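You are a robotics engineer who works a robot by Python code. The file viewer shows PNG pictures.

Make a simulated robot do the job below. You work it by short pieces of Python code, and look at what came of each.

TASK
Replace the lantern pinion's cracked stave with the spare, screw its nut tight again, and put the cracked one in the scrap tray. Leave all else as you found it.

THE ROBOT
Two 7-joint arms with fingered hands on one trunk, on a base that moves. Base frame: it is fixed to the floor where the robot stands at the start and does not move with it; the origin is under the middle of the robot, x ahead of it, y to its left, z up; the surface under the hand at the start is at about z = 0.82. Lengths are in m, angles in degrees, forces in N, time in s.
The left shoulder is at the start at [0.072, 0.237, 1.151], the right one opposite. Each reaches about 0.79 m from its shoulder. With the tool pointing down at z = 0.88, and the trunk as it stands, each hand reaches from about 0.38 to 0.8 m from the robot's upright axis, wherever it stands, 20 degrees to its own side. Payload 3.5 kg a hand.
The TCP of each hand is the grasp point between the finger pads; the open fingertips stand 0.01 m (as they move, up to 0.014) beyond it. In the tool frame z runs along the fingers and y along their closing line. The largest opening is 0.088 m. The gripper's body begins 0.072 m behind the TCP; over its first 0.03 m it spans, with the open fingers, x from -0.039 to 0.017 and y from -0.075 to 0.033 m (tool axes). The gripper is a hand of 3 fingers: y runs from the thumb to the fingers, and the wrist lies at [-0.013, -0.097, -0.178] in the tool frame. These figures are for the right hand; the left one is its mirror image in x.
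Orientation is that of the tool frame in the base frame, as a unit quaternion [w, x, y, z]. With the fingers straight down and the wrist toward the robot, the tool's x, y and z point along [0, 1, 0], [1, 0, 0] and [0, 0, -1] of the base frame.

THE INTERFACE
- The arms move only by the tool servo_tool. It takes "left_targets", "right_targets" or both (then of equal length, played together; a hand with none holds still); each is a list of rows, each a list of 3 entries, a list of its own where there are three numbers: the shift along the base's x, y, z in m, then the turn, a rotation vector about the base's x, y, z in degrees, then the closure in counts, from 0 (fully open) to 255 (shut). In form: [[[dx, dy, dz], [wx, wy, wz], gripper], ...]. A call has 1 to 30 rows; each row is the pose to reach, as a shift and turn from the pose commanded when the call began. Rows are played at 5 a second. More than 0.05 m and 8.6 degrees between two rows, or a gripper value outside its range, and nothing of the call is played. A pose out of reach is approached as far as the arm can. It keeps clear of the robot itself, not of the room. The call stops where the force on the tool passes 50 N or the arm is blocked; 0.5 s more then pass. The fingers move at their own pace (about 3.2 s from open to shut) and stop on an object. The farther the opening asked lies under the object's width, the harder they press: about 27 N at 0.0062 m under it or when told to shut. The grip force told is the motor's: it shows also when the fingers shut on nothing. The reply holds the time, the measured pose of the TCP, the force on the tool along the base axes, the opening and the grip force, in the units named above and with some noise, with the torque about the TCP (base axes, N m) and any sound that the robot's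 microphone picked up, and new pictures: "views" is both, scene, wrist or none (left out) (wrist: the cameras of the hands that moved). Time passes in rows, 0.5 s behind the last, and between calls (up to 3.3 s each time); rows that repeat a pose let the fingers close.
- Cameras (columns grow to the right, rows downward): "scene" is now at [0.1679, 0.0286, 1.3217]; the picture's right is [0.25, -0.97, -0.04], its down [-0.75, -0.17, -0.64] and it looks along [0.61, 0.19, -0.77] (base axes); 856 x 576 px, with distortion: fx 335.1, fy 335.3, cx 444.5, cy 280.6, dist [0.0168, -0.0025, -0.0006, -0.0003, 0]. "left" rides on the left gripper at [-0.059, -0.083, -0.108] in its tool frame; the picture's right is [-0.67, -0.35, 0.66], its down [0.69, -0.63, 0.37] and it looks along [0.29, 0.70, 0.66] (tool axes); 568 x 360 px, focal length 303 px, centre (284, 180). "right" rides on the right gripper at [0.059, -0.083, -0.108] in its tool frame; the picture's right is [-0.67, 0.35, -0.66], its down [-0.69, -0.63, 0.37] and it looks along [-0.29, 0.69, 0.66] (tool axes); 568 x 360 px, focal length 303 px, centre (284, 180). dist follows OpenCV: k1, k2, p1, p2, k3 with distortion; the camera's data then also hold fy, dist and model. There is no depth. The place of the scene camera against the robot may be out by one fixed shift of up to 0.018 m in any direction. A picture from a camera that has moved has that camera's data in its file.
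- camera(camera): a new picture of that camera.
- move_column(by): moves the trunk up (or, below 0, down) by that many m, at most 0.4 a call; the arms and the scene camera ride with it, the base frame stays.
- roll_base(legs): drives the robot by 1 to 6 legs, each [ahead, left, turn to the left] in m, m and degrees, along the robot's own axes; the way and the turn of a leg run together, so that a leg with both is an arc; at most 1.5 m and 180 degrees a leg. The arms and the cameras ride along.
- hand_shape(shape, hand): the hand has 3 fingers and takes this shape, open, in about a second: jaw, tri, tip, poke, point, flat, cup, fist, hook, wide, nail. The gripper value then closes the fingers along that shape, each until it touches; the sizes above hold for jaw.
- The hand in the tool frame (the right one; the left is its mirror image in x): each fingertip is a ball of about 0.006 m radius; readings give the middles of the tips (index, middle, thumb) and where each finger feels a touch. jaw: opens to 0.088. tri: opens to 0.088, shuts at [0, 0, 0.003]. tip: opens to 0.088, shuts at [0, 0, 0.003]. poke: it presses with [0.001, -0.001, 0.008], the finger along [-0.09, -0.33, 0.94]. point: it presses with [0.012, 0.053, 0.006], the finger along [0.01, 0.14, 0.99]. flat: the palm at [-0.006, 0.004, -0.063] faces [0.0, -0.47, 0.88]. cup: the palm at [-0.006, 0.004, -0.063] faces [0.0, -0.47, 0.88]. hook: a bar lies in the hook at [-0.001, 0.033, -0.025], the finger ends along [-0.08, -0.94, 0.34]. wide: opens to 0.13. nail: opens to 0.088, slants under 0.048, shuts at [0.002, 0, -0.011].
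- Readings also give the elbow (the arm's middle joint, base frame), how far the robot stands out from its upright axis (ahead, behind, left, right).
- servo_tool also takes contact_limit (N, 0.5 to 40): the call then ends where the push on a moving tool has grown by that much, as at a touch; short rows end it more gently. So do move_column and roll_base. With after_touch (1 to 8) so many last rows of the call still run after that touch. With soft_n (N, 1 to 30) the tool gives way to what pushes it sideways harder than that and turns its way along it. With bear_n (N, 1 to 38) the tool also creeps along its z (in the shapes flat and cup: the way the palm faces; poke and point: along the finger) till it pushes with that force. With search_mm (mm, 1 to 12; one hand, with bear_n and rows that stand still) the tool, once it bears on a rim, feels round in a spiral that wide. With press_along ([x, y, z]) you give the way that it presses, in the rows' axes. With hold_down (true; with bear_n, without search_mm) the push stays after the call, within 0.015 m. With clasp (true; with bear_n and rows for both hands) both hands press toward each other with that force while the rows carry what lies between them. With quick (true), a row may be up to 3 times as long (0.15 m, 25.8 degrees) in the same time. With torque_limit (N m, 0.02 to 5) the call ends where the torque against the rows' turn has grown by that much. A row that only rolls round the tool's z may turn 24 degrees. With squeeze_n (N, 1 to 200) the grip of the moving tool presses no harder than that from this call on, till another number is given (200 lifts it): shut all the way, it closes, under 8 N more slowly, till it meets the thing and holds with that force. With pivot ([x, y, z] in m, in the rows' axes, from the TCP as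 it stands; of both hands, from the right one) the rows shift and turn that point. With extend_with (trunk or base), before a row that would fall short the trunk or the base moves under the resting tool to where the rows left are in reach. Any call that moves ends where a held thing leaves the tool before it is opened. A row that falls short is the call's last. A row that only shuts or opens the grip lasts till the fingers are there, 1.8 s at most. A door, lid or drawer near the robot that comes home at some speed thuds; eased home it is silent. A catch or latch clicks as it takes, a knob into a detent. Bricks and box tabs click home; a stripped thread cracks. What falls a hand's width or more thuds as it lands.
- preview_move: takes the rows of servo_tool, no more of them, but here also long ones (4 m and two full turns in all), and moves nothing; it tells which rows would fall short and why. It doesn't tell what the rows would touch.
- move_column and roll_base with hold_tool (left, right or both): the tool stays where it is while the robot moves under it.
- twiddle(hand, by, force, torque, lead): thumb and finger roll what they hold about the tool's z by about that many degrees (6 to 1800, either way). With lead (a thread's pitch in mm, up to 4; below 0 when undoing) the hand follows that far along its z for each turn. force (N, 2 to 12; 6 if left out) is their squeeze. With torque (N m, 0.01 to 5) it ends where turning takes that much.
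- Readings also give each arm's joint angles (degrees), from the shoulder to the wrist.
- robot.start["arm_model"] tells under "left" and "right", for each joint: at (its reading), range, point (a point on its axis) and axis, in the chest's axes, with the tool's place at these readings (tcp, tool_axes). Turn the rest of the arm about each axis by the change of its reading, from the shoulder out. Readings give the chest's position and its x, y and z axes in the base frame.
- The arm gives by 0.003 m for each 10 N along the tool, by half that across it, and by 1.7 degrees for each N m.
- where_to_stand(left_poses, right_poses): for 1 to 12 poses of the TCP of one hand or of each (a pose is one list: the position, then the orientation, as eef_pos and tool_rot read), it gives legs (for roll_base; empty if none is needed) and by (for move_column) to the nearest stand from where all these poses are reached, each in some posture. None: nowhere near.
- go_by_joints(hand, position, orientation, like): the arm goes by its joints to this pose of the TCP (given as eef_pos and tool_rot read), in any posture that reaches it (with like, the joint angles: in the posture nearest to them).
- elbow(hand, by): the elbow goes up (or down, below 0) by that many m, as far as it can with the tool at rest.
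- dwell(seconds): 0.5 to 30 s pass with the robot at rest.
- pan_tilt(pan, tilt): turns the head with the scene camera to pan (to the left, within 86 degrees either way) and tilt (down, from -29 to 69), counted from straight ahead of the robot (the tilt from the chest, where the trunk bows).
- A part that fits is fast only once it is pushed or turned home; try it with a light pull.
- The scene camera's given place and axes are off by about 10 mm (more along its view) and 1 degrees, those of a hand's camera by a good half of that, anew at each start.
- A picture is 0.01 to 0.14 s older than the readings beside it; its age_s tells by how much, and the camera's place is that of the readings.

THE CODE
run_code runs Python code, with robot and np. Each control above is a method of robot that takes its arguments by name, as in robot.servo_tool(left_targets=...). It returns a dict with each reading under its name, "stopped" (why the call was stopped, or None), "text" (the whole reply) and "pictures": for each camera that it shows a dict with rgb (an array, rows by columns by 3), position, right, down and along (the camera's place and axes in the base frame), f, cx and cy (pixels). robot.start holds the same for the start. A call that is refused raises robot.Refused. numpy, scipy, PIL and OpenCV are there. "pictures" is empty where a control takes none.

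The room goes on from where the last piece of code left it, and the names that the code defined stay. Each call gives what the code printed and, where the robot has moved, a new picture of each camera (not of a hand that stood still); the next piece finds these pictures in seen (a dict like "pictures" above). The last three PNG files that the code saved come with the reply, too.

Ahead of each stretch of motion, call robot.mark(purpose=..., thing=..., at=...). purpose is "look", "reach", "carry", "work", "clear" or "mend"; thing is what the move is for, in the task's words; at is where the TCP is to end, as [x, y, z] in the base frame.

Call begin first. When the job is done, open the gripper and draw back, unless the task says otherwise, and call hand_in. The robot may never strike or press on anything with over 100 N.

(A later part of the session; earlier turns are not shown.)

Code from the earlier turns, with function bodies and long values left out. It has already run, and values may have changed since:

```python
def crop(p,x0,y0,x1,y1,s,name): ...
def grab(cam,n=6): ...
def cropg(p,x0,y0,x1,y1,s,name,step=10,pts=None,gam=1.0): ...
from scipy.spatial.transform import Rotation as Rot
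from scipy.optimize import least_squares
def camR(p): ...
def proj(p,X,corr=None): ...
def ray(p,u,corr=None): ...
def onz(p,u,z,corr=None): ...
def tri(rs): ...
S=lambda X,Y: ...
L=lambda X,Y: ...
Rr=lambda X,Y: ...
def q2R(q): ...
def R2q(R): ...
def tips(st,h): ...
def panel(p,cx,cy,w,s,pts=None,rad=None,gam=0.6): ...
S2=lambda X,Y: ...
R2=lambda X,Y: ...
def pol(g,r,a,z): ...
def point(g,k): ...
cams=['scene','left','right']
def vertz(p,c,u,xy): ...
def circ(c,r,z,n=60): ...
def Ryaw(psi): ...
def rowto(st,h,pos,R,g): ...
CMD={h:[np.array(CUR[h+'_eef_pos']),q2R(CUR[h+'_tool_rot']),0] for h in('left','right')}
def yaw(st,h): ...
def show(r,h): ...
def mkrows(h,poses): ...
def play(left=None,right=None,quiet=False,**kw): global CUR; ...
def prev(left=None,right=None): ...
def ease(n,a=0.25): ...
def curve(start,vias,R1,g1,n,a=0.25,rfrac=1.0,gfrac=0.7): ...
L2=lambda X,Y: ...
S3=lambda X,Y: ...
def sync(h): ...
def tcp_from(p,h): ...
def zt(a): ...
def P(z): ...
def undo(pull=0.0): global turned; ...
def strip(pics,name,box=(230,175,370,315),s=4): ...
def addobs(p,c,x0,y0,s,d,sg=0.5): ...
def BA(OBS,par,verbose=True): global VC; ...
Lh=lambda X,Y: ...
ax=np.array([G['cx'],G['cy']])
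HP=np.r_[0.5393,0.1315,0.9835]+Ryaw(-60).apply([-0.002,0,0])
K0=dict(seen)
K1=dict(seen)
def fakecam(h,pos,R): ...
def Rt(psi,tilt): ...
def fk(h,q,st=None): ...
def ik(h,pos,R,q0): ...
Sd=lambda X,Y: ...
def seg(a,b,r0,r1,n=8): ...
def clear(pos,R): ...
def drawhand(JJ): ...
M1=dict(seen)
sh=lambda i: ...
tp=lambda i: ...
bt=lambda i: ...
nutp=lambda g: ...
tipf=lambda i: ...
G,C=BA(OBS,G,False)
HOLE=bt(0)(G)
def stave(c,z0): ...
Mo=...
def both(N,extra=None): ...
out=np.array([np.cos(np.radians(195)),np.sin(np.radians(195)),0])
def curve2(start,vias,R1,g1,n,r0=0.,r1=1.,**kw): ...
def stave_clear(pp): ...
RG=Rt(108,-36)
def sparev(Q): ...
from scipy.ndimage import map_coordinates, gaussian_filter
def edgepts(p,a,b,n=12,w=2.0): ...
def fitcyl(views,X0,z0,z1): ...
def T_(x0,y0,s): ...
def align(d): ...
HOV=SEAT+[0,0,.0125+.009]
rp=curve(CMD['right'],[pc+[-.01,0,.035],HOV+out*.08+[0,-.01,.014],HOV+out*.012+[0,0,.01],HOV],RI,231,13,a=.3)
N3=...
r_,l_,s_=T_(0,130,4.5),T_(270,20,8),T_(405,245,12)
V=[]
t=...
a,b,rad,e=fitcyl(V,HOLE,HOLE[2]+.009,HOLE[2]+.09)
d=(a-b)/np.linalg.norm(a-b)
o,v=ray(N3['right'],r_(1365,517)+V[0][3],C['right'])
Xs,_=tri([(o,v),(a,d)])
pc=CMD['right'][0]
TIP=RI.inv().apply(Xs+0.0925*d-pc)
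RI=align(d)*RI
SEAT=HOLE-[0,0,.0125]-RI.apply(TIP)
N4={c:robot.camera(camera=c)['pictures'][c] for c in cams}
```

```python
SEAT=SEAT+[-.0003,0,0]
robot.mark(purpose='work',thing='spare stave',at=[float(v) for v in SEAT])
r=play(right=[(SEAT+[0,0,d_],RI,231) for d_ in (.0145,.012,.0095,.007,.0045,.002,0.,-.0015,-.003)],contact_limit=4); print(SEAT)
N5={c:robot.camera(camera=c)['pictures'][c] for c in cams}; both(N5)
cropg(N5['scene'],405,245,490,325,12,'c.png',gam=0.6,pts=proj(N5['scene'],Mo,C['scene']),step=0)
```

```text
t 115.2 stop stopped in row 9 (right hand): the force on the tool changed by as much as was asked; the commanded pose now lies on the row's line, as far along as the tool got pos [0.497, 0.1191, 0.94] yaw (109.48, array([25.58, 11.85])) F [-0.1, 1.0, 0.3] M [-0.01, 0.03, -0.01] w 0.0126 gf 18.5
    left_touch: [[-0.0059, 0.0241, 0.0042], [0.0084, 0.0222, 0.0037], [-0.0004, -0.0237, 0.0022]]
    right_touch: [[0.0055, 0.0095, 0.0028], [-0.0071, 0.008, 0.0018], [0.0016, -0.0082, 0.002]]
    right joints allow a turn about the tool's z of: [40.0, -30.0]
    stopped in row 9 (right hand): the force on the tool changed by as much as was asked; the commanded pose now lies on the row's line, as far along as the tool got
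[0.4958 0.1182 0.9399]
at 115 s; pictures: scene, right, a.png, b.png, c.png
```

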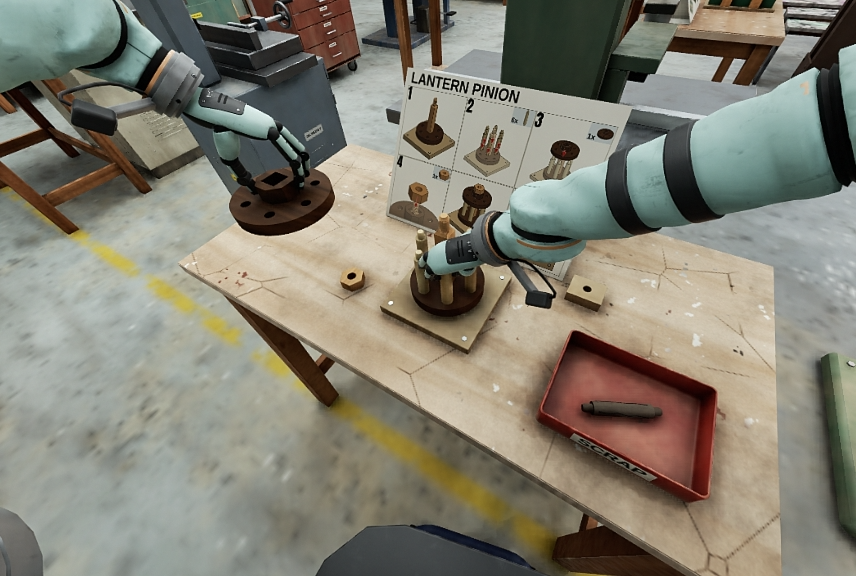

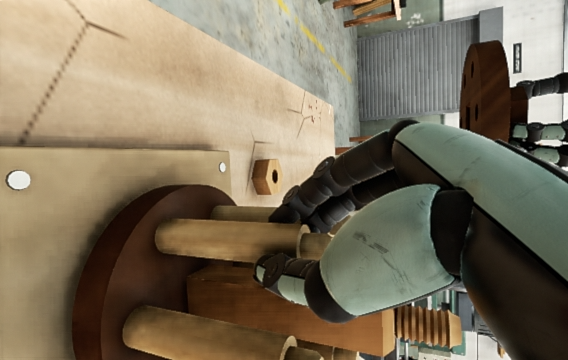

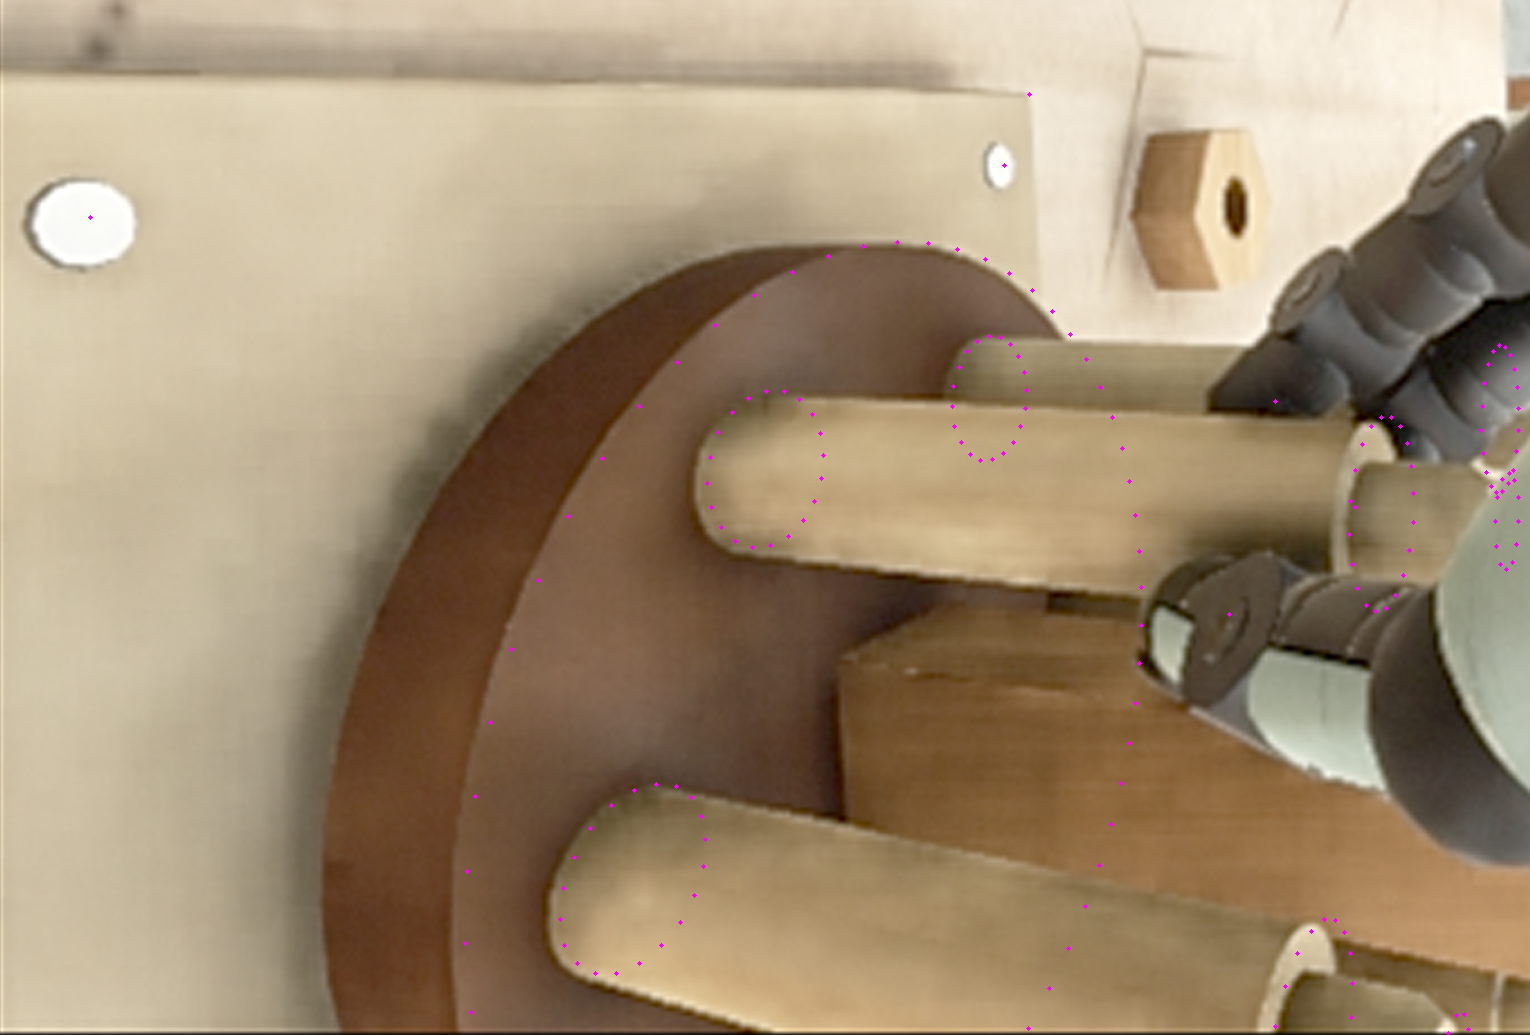

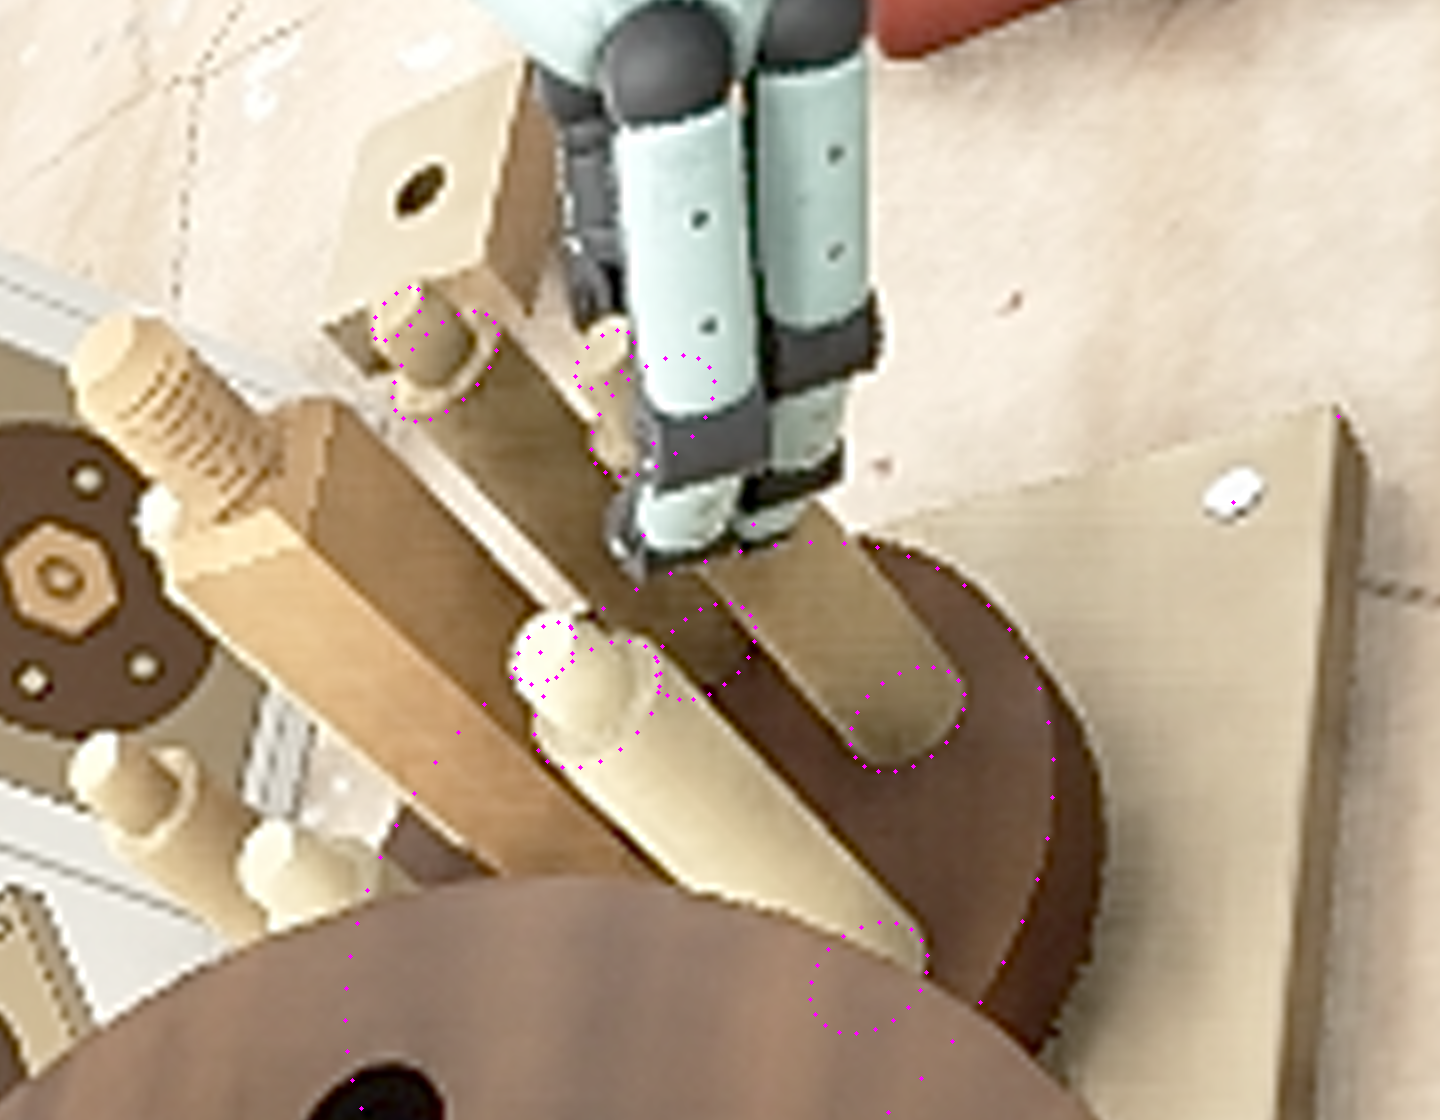

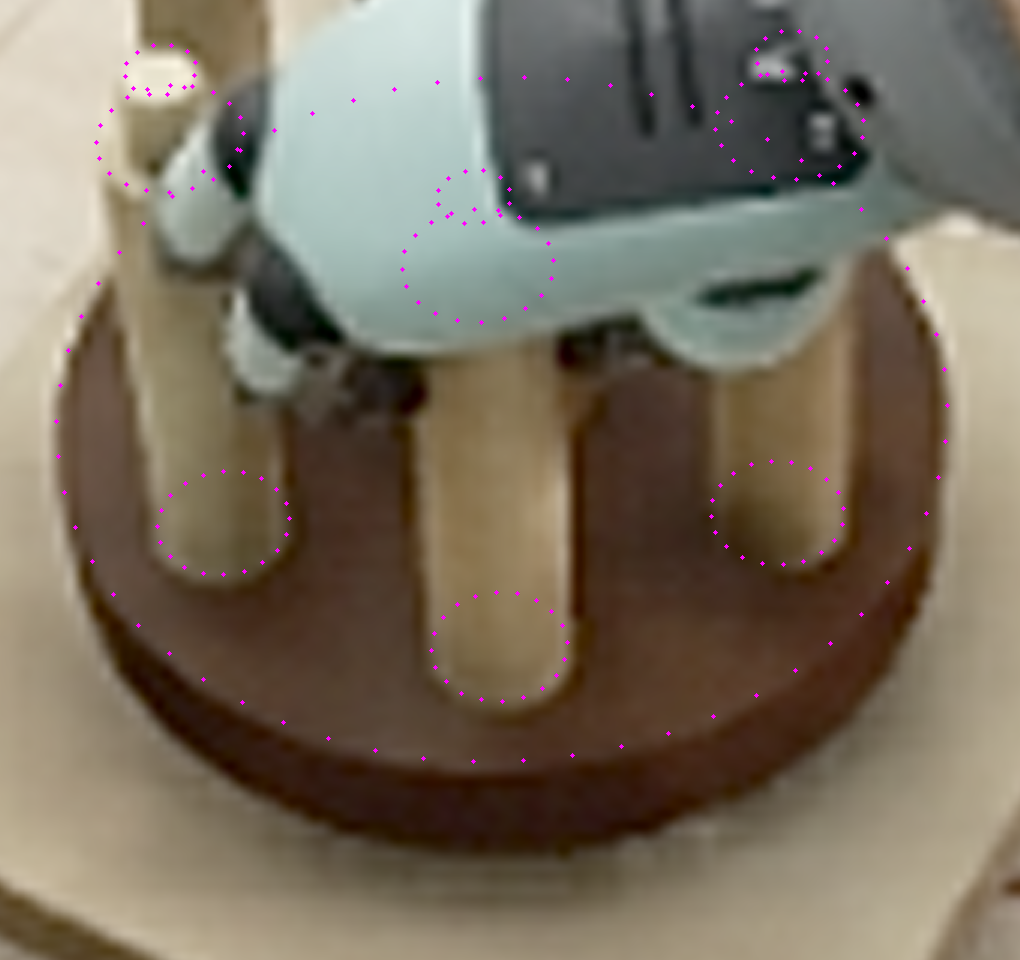

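```python
RP=np.array([0.52,-0.08,0.925]); RPR=Rt(85,-30)
print(proj(fakecam('right',RP,RPR),np.array([np.r_[ax,.965],np.r_[ax,1.02],point(G,'H0'),point(G,'H2')]),C['right']).round(0))
c0=CMD['right']; back=c0[0]-c0[1].apply([0,0,.045])+out*.025
rp=curve2([c0[0],c0[1],174],[back,back+[-.025,-.10,0.005],RP],RPR,174,14,r0=.3,r1=1,a=.3)
print(np.array([p[0] for p in rp]),[min(clear(p,R).values()) for p,R,_ in rp])
lp=[tuple(CMD['left'])]*6+curve(CMD['left'],[HP+[0,0,.095],HP+[0,0,.072]],Ryaw(-60),165,11,a=.3)
rp+=[rp[-1]]*(len(lp)-len(rp))
t=robot.preview_move(left_targets=mkrows('left',lp),right_targets=mkrows('right',rp))['text']; print(t)
if t.startswith('every'):
    robot.mark(purpose='clear',thing='spare stave',at=[float(v) for v in RP])
    r=play(right=[(c0[0],c0[1],174)])
    robot.mark(purpose='carry',thing='top disc of the lantern pinion',at=[float(v) for v in HP])
    r=play(left=lp,right=rp)
```

```text
[[407.  67.]
 [479.  58.]
 [409.  19.]
 [409. 118.]]
[[ 0.4945  0.1182  0.9422]
 [ 0.4871  0.1156  0.9488]
 [ 0.4747  0.1112  0.9597]
 [ 0.4591  0.0987  0.9723]
 [ 0.4465  0.0741  0.9796]
 [ 0.4388  0.0465  0.9819]
 [ 0.4389  0.0181  0.9793]
 [ 0.4485 -0.0077  0.9716]
 [ 0.4644 -0.029   0.9608]
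 [ 0.4833 -0.0469  0.9485]
 [ 0.4994 -0.0614  0.9382]
 [ 0.5108 -0.0717  0.9309]
 [ 0.5177 -0.0779  0.9265]
 [ 0.52   -0.08    0.925 ]] [np.float64(4.7), np.float64(13.3), np.float64(27.8), np.float64(46.5), np.float64(67.3), np.float64(77.6), np.float64(84.9), np.float64(88.0), np.float64(87.7), np.float64(90.8), np.float64(95.6), np.float64(101.5), np.float64(106.2), np.float64(108.0)]
every row is in reach
left fingertips at the last pose, as now bent (base frame): [[0.546, 0.105, 1.051], [0.56, 0.112, 1.051], [0.525, 0.155, 1.053]]
right fingertips at the last pose, as now bent (base frame): [[0.517, -0.067, 0.919], [0.528, -0.071, 0.926], [0.519, -0.093, 0.922]]
t 116.4 stop None pos [0.4969, 0.1191, 0.9398] yaw (109.48, array([25.58, 11.85])) F [0.3, 0.2, 0.8] M [0.0, 0.02, -0.01] w 0.0289 gf 0.0
    left_mean force: [0.01, -0.25, -1.42]
    left_touch: [[-0.0061, 0.0246, 0.0039], [0.0088, 0.0246, 0.0037], [0.0009, -0.0234, 0.0016]]
    right_mean force: [-0.18, -0.22, 0.24]
    right joints allow a turn about the tool's z of: [40.0, -30.0]
t 121.0 stop None pos [0.539, 0.132, 1.0547] yaw (-59.98, array([0.05, 0.25])) F [0.8, 0.1, -1.8] M [-0.02, -0.02, 0.02] w 0.0363 gf 23.5
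    left_touch: [[-0.005, 0.0239, 0.0028], [0.0096, 0.0236, 0.0034], [0.0004, -0.0236, 0.0018]]
    left joints allow a turn about the tool's z of: [60.0, -150.0]
    right joints allow a turn about the tool's z of: [20.0, -50.0]
t 121.0 stop None pos [0.5195, -0.081, 0.9241] yaw (85.36, array([28.28, -2.36])) F [0.2, 0.9, 0.1] M [-0.02, 0.01, -0.02] w 0.0295 gf 0.1
    left_touch: [[-0.005, 0.0239, 0.0028], [0.0096, 0.0236, 0.0034], [0.0004, -0.0236, 0.0018]]
    left joints allow a turn about the tool's z of: [60.0, -150.0]
    right joints allow a turn about the tool's z of: [20.0, -50.0]
at 121 s; pictures: scene, right, left
```

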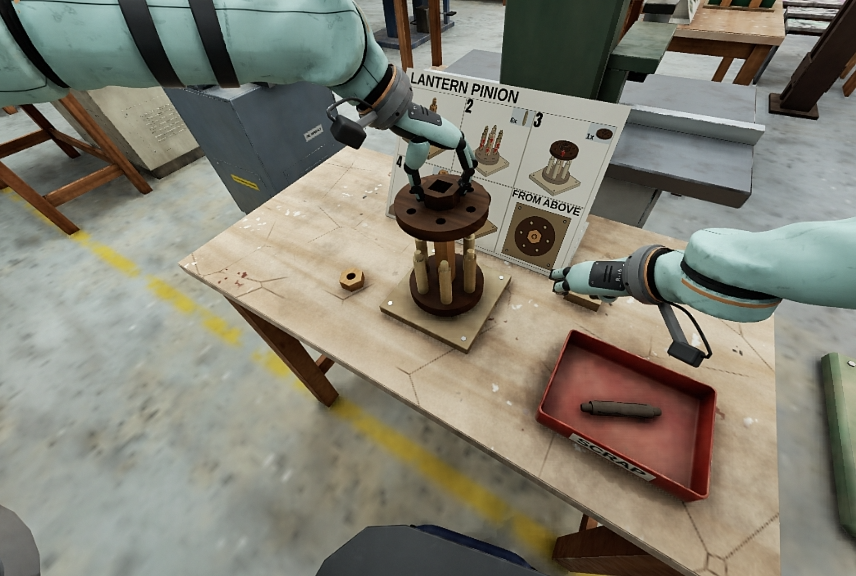

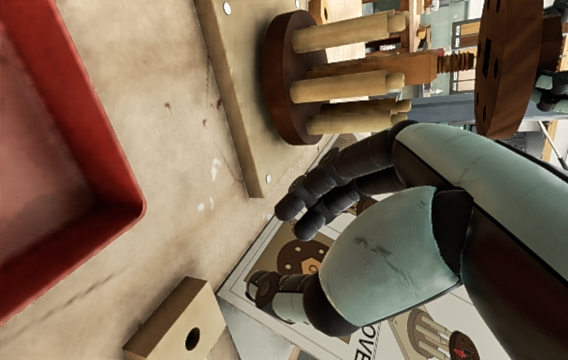

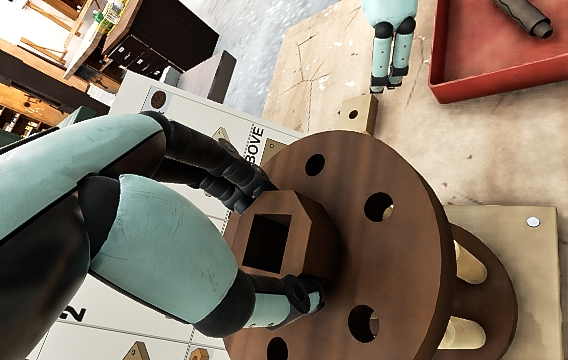

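```python
U1=dict(seen)
def edge_along(im,c,nn,w=2.5):
    s=np.arange(-w-.5,w+.51,0.1); d=np.array([-nn[1],nn[0]]); X=c+np.outer(s,nn)
    v=np.mean([map_coordinates(im,[X[:,1]+o*d[1],X[:,0]+o*d[0]],order=1) for o in(-.7,0,.7)],0)
    g=np.abs(v[10:]-v[:-10]); sm=s[5:-5]; i=g.argmax(); m=(abs(sm-sm[i])<1.0); wt=np.maximum(g[m]-0.5*g[i],1e-9)
    return sm[m]@wt/wt.sum(),g[i]
def discmodel(rim=(150,290),holes=(0,1,5)):
    X=[];Tn=[]
    for a in np.radians(np.arange(rim[0],rim[1],3)): X.append([.0658*np.cos(a),.0658*np.sin(a),0]); Tn.append([-np.sin(a),np.cos(a),0])
    for i in holes:
        b=np.radians(G['ah']+60*i); c=G['rh']*np.array([np.cos(b),np.sin(b),0])
        for a in np.radians(np.arange(0,360,15)): X.append(c+[.0065*np.cos(a),.0065*np.sin(a),0]); Tn.append([-np.sin(a),np.cos(a),0])
    return np.array(X),np.array(Tn)
def fitdisc(p,c,X0,model,free=range(6),x0=None,w0=4):
    im=gaussian_filter(np.sqrt(np.asarray(p['rgb']).astype(float).mean(2)),.5); X,Tn=model; x=np.zeros(6) if x0 is None else x0.copy(); free=list(free)
    W=lambda x,Y:X0+x[:3]+Rot.from_rotvec(x[3:]).apply(Y)
    for w in (w0,2.5,1.5,1.5):
        u=proj(p,W(x,X),C[c]); t=proj(p,W(x,X+Tn*1e-4),C[c])-u; t/=np.linalg.norm(t,axis=1)[:,None]; nn=np.c_[-t[:,1],t[:,0]]
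        e=np.array([edge_along(im,a,b,w) for a,b in zip(u,nn)]); tg=u+nn*e[:,:1]; ok=(u[:,1]<im.shape[0]-3)&(u[:,1]>3)&(e[:,1]>.4)
        def f(y):
            z=x.copy(); z[free]=y; return ((proj(p,W(z,X),C[c])-tg)*nn).sum(1)[ok]
        s=least_squares(f,x[free],loss='cauchy',f_scale=.5,x_scale='jac'); x[free]=s.x
    return x,np.std(s.fun)
DC=np.r_[ax,G['zd']]
for n,E in (('K0',K0),('K1',K1),('M1',M1),('U1',U1)):
    p=dict(K0['left']); p['rgb']=E['left']['rgb']
    x,e=fitdisc(p,'left',DC,discmodel()); print(n,x[:3]*1000,np.degrees(x[3:]),e)
for n,E,dz in (('K0',K0,0),('K1',K1,.022),('U1',U1,.072)):
    x,e=fitdisc(E['scene'],'scene',DC+[0,0,dz],discmodel((100,290)),free=(0,1,5),w0=2); print('scene',n,x[:3]*1000,np.degrees(x[3:]),e,tcp_from(E['left'],'left')[0]-[0,0,dz])
Mall=np.vstack([stave(point(G,'H%d'%i),G['zl']) for i in range(6)]+[circ(ax,.0655,G['zl']),circ(ax,.005,1.013,12)])
cropg(U1['right'],250,0,568,160,4.8,'a.png',gam=0.6,pts=proj(U1['right'],np.vstack([Mall,circ(ax,.0658,G['zd']+.072-.0165)]+[circ(point(G,'H%d'%i),.0065,G['zd']+.072-.0165,12) for i in range(6)]),C['right']),step=0)
cropg(U1['scene'],385,165,500,325,7,'b.png',gam=0.6,pts=proj(U1['scene'],np.vstack([Mall,DC+[0,0,.072]+discmodel((0,360))[0][::2]]),C['scene']),step=0)
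```

```text
K0 [-0.5127  1.4618  0.8065] [-0.0453 -0.4211  0.2638] 0.2628974304364069
K1 [-0.6439  1.5514  0.8143] [-0.3506 -0.5842  0.6137] 0.29015175392927156
M1 [-0.9577  1.2283  0.4737] [-1.0588  1.0776  0.4996] 0.22546921800471378
U1 [-1.2287  1.7802  0.4951] [-0.6736  1.2484 -0.0736] 0.2699258834104171
scene K0 [-0.4661  0.201   0.    ] [0.     0.     0.6887] 0.4720591782753316 [0.5375 0.1316 0.9835]
scene K1 [-0.6245  0.5757  0.    ] [0.     0.     1.1919] 0.3732286437885039 [0.5381 0.1301 0.9841]
scene U1 [0.1861 1.103  0.    ] [0.     0.     0.1347] 0.4997711875216149 [0.5394 0.132  0.9826]
at 121 s; pictures: a.png, b.png
```

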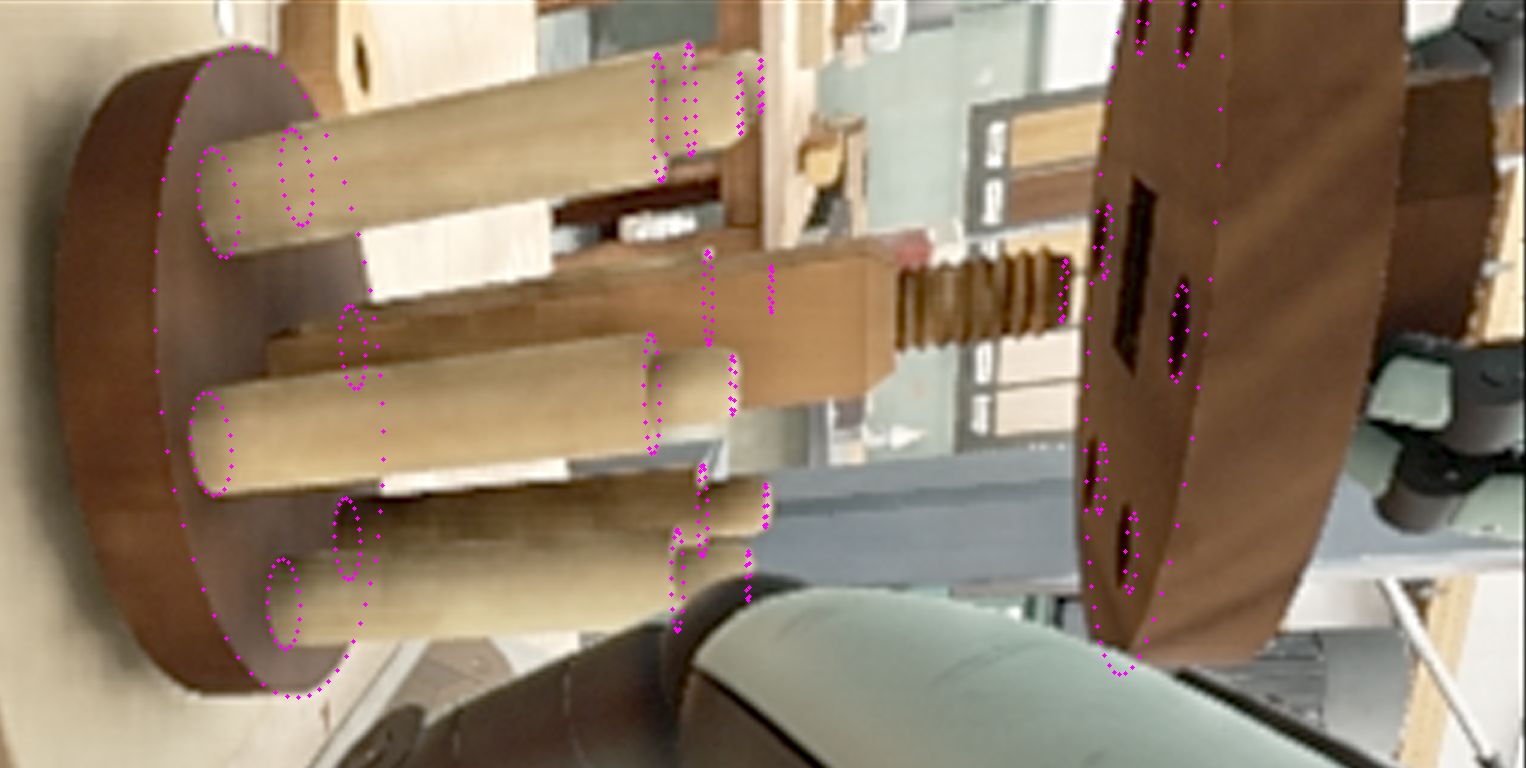

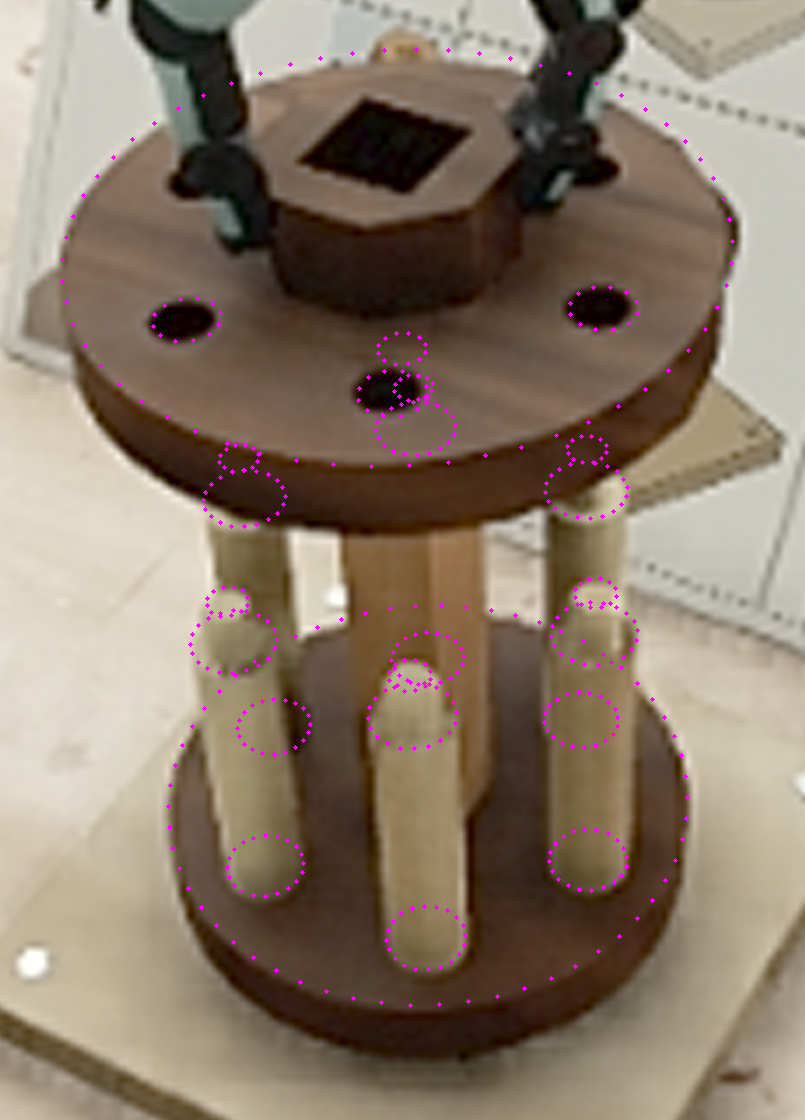

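```python
def inhand(E):
    p=dict(K0['left']); x0,_=fitdisc(p,'left',DC,discmodel()); p['rgb']=E['left']['rgb']; x,_=fitdisc(p,'left',DC,discmodel())
    dR=Rot.from_rotvec(x[3:])*Rot.from_rotvec(x0[3:]).inv(); return x[:3]-x0[:3],dR
dt,dR=inhand(U1)
RH=dR.inv()*Ryaw(-60); HP2=DC+dR.inv().apply(HP-(DC+dt)); print(HP2-HP)
r=play(left=curve(CMD['left'],[HP2+[0,0,.042]],RH,165,4),quiet=True)
r=play(left=[(HP2+[0,0,d_],RH,165) for d_ in (.038,.034,.030,.026,.022,.018)],contact_limit=5)
U2={c:robot.camera(camera=c)['pictures'][c] for c in cams}
def discview(E,dz):
    dt,dR=inhand(E); print('in hand',dt*1000,dR.as_rotvec(degrees=True))
    x,e=fitdisc(E['scene'],'scene',DC+[0,0,dz],discmodel((100,290)),free=(0,1,5),w0=2); print('scene',x[:3]*1000,np.degrees(x[3:]),e)
    cropg(E['right'],350,0,540,160,7,'a.png',gam=0.6,pts=proj(E['right'],np.vstack([Mall,circ(ax,.0658,G['zd']+dz-.0165)]+[circ(point(G,'H%d'%i),.0065,G['zd']+dz-.0165,12) for i in range(6)]),C['right']),step=0)
    cropg(E['scene'],385,185,500,325,7,'b.png',gam=0.6,pts=proj(E['scene'],DC+[0,0,dz]+discmodel((0,360))[0][::2],C['scene']),step=0)
    cropg(E['left'],210,120,510,360,4,'c.png',gam=0.6,step=0)
discview(U2,.018)
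```

```text
[ 0.0003 -0.0005  0.0003]
t 123.9 stop None pos [0.5376, 0.1312, 1.0016] yaw (-59.26, array([1.52, 0.54])) F [-0.1, -0.6, -1.8] M [-0.01, 0.0, 0.0] w 0.0363 gf 23.0
    left_touch: [[-0.0049, 0.0238, 0.0027], [0.01, 0.0242, 0.0045], [0.0009, -0.024, 0.0019]]
    left joints allow a turn about the tool's z of: [70.0, -150.0]
in hand [-0.6194  0.2847 -0.2377] [-0.9202  2.2116 -0.8378]
scene [0.0516 0.8784 0.    ] [0.     0.     0.1635] 0.34405619471049065
at 124 s; pictures: scene, left, a.png, b.png, c.png
```

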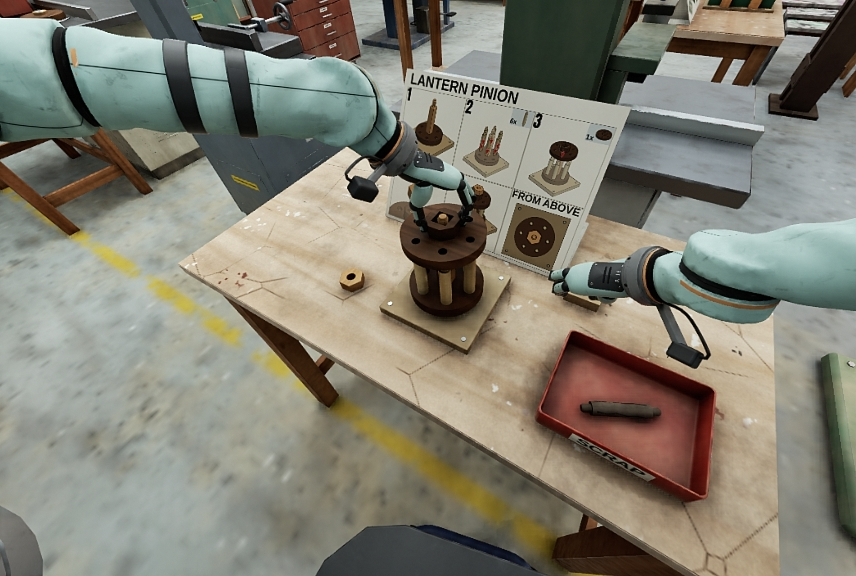

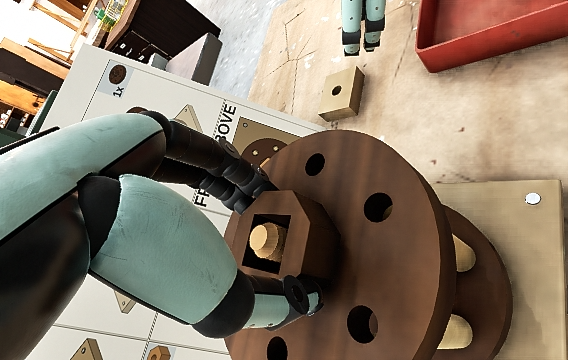

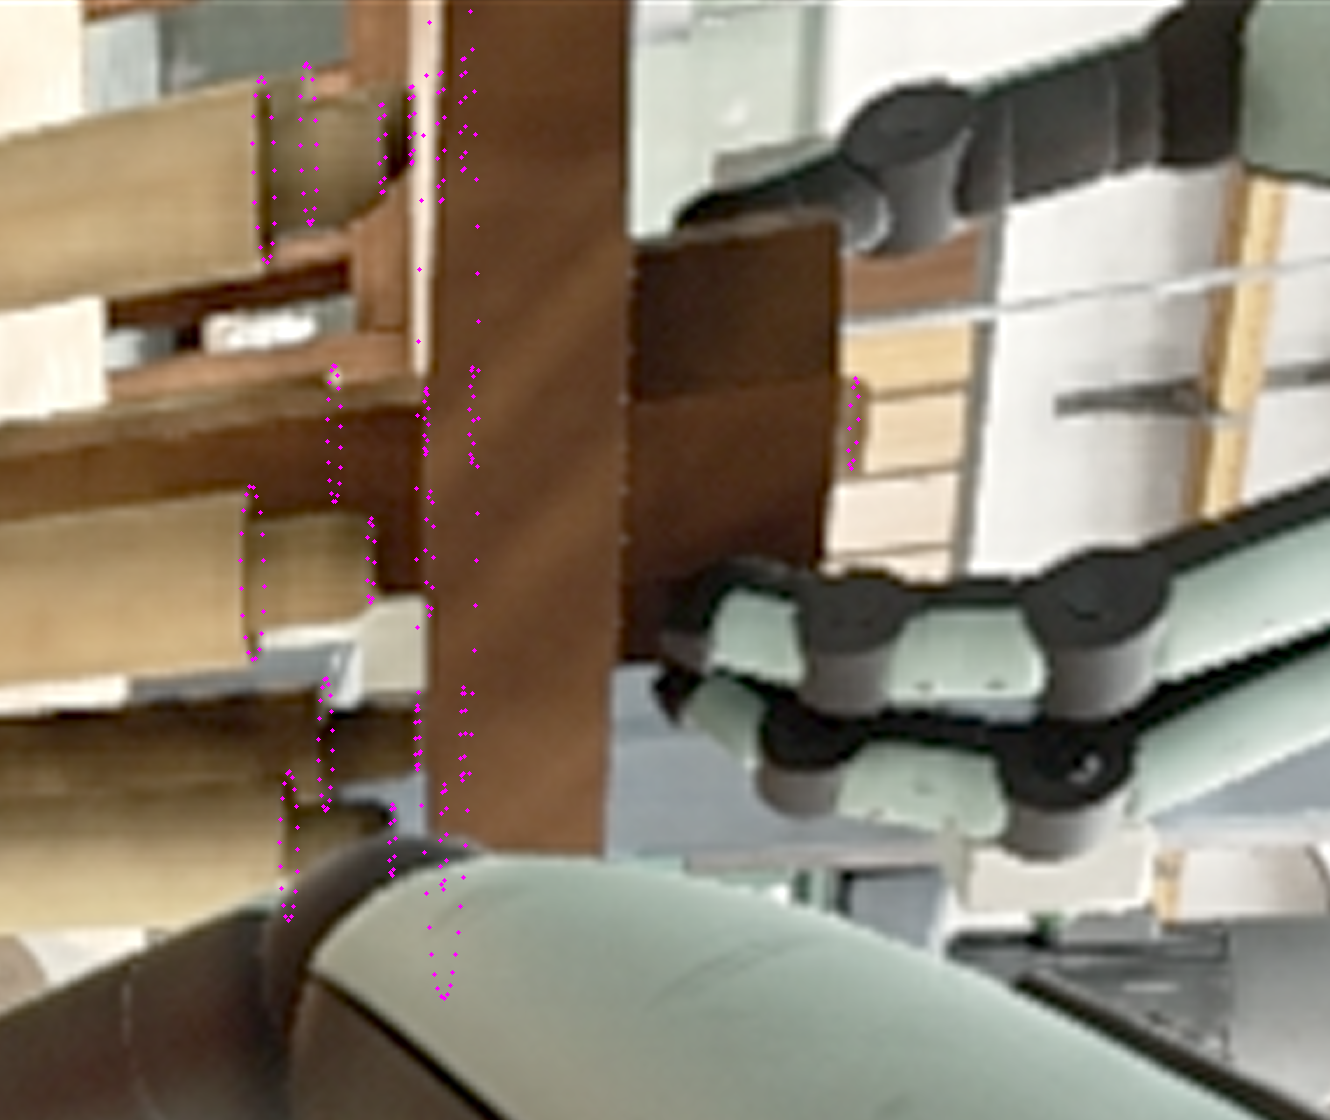

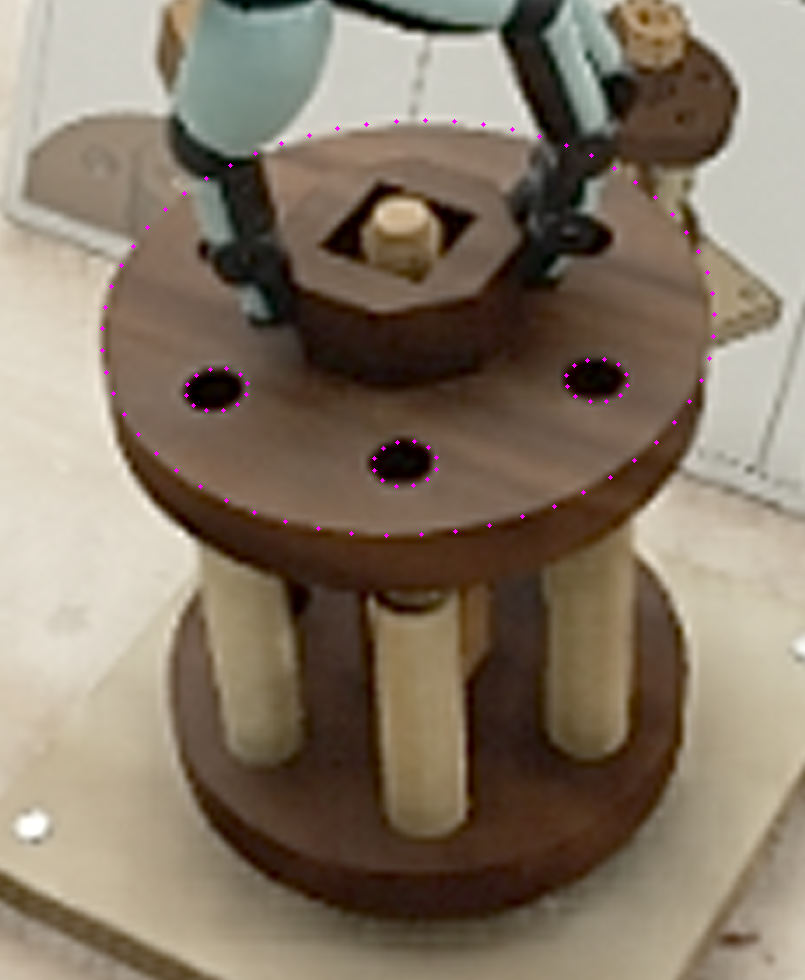

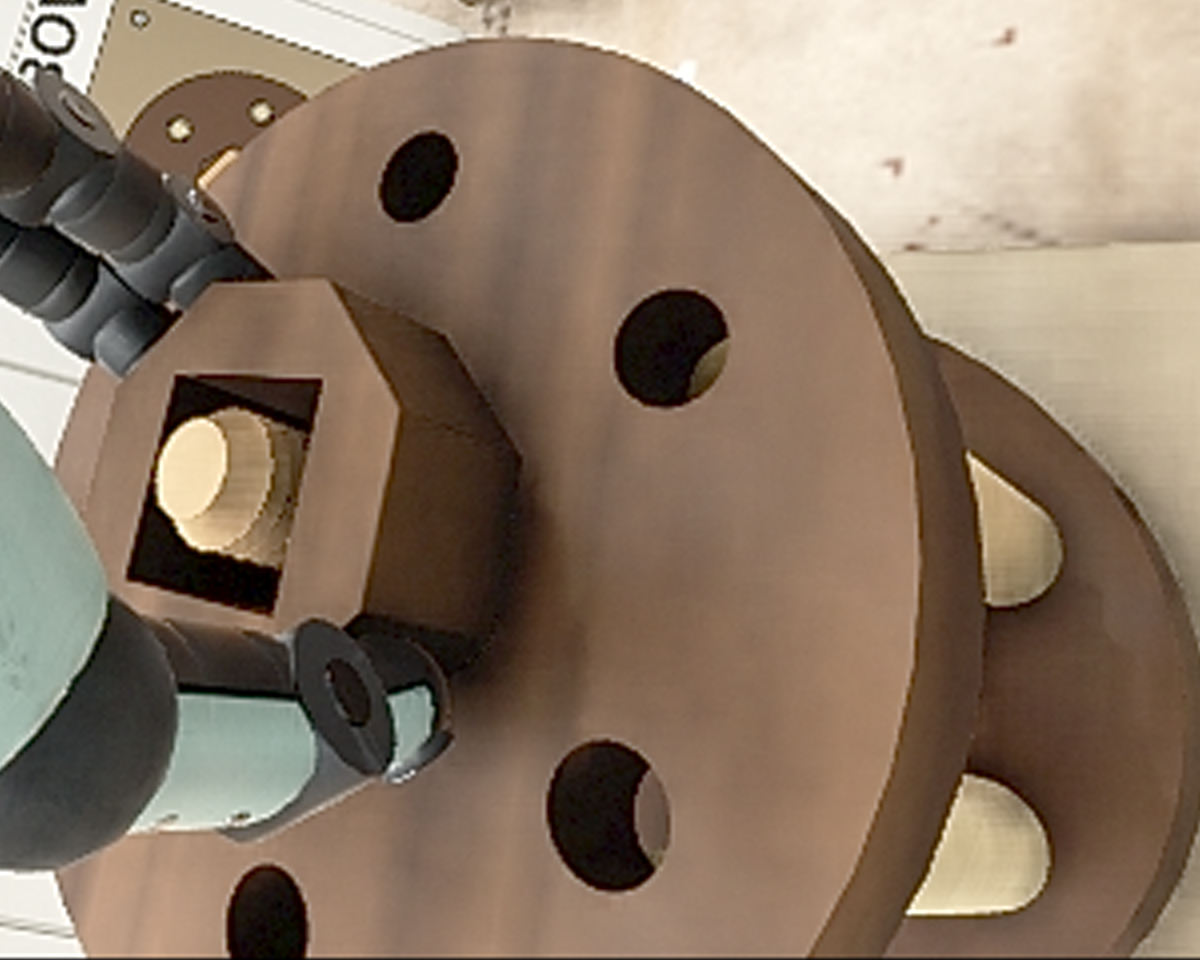

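```python
dt,dR=inhand(U2)
RH=dR.inv()*Ryaw(-60); HP2=DC+dR.inv().apply(HP-(DC+dt))+[-.0001,-.0004,0]
robot.mark(purpose='work',thing='top disc of the lantern pinion',at=[float(v) for v in HP2])
r=play(left=[(HP2+[0,0,d_],RH,165) for d_ in (.016,.014,.012,.010,.0075,.005,.0025,0,-.002,-.004)],contact_limit=6); print(HP2)
U3={c:robot.camera(camera=c)['pictures'][c] for c in cams}; discview(U3,0)
```

```text
t 126.6 stop stopped in row 10 (left hand): the force on the tool changed by as much as was asked; the commanded pose now lies on the row's line, as far along as the tool got pos [0.5376, 0.1308, 0.9823] yaw (-59.01, array([2.23, 0.97])) F [0.9, 0.3, -0.3] M [-0.01, 0.01, -0.02] w 0.0366 gf 24.1
    left_touch: [[-0.0057, 0.0242, 0.0028], [0.0087, 0.0241, 0.004], [0.0003, -0.0238, 0.002]]
    left joints allow a turn about the tool's z of: [80.0, -10.0]
    stopped in row 10 (left hand): the force on the tool changed by as much as was asked; the commanded pose now lies on the row's line, as far along as the tool got
[0.5375 0.1295 0.9837]
in hand [-1.1613  0.1303 -0.1653] [-1.0831  2.2941 -0.5764]
scene [-0.8821 -0.0339  0.    ] [0.     0.     0.9727] 0.47133059451204673
at 127 s; pictures: scene, left, a.png, b.png, c.png
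```

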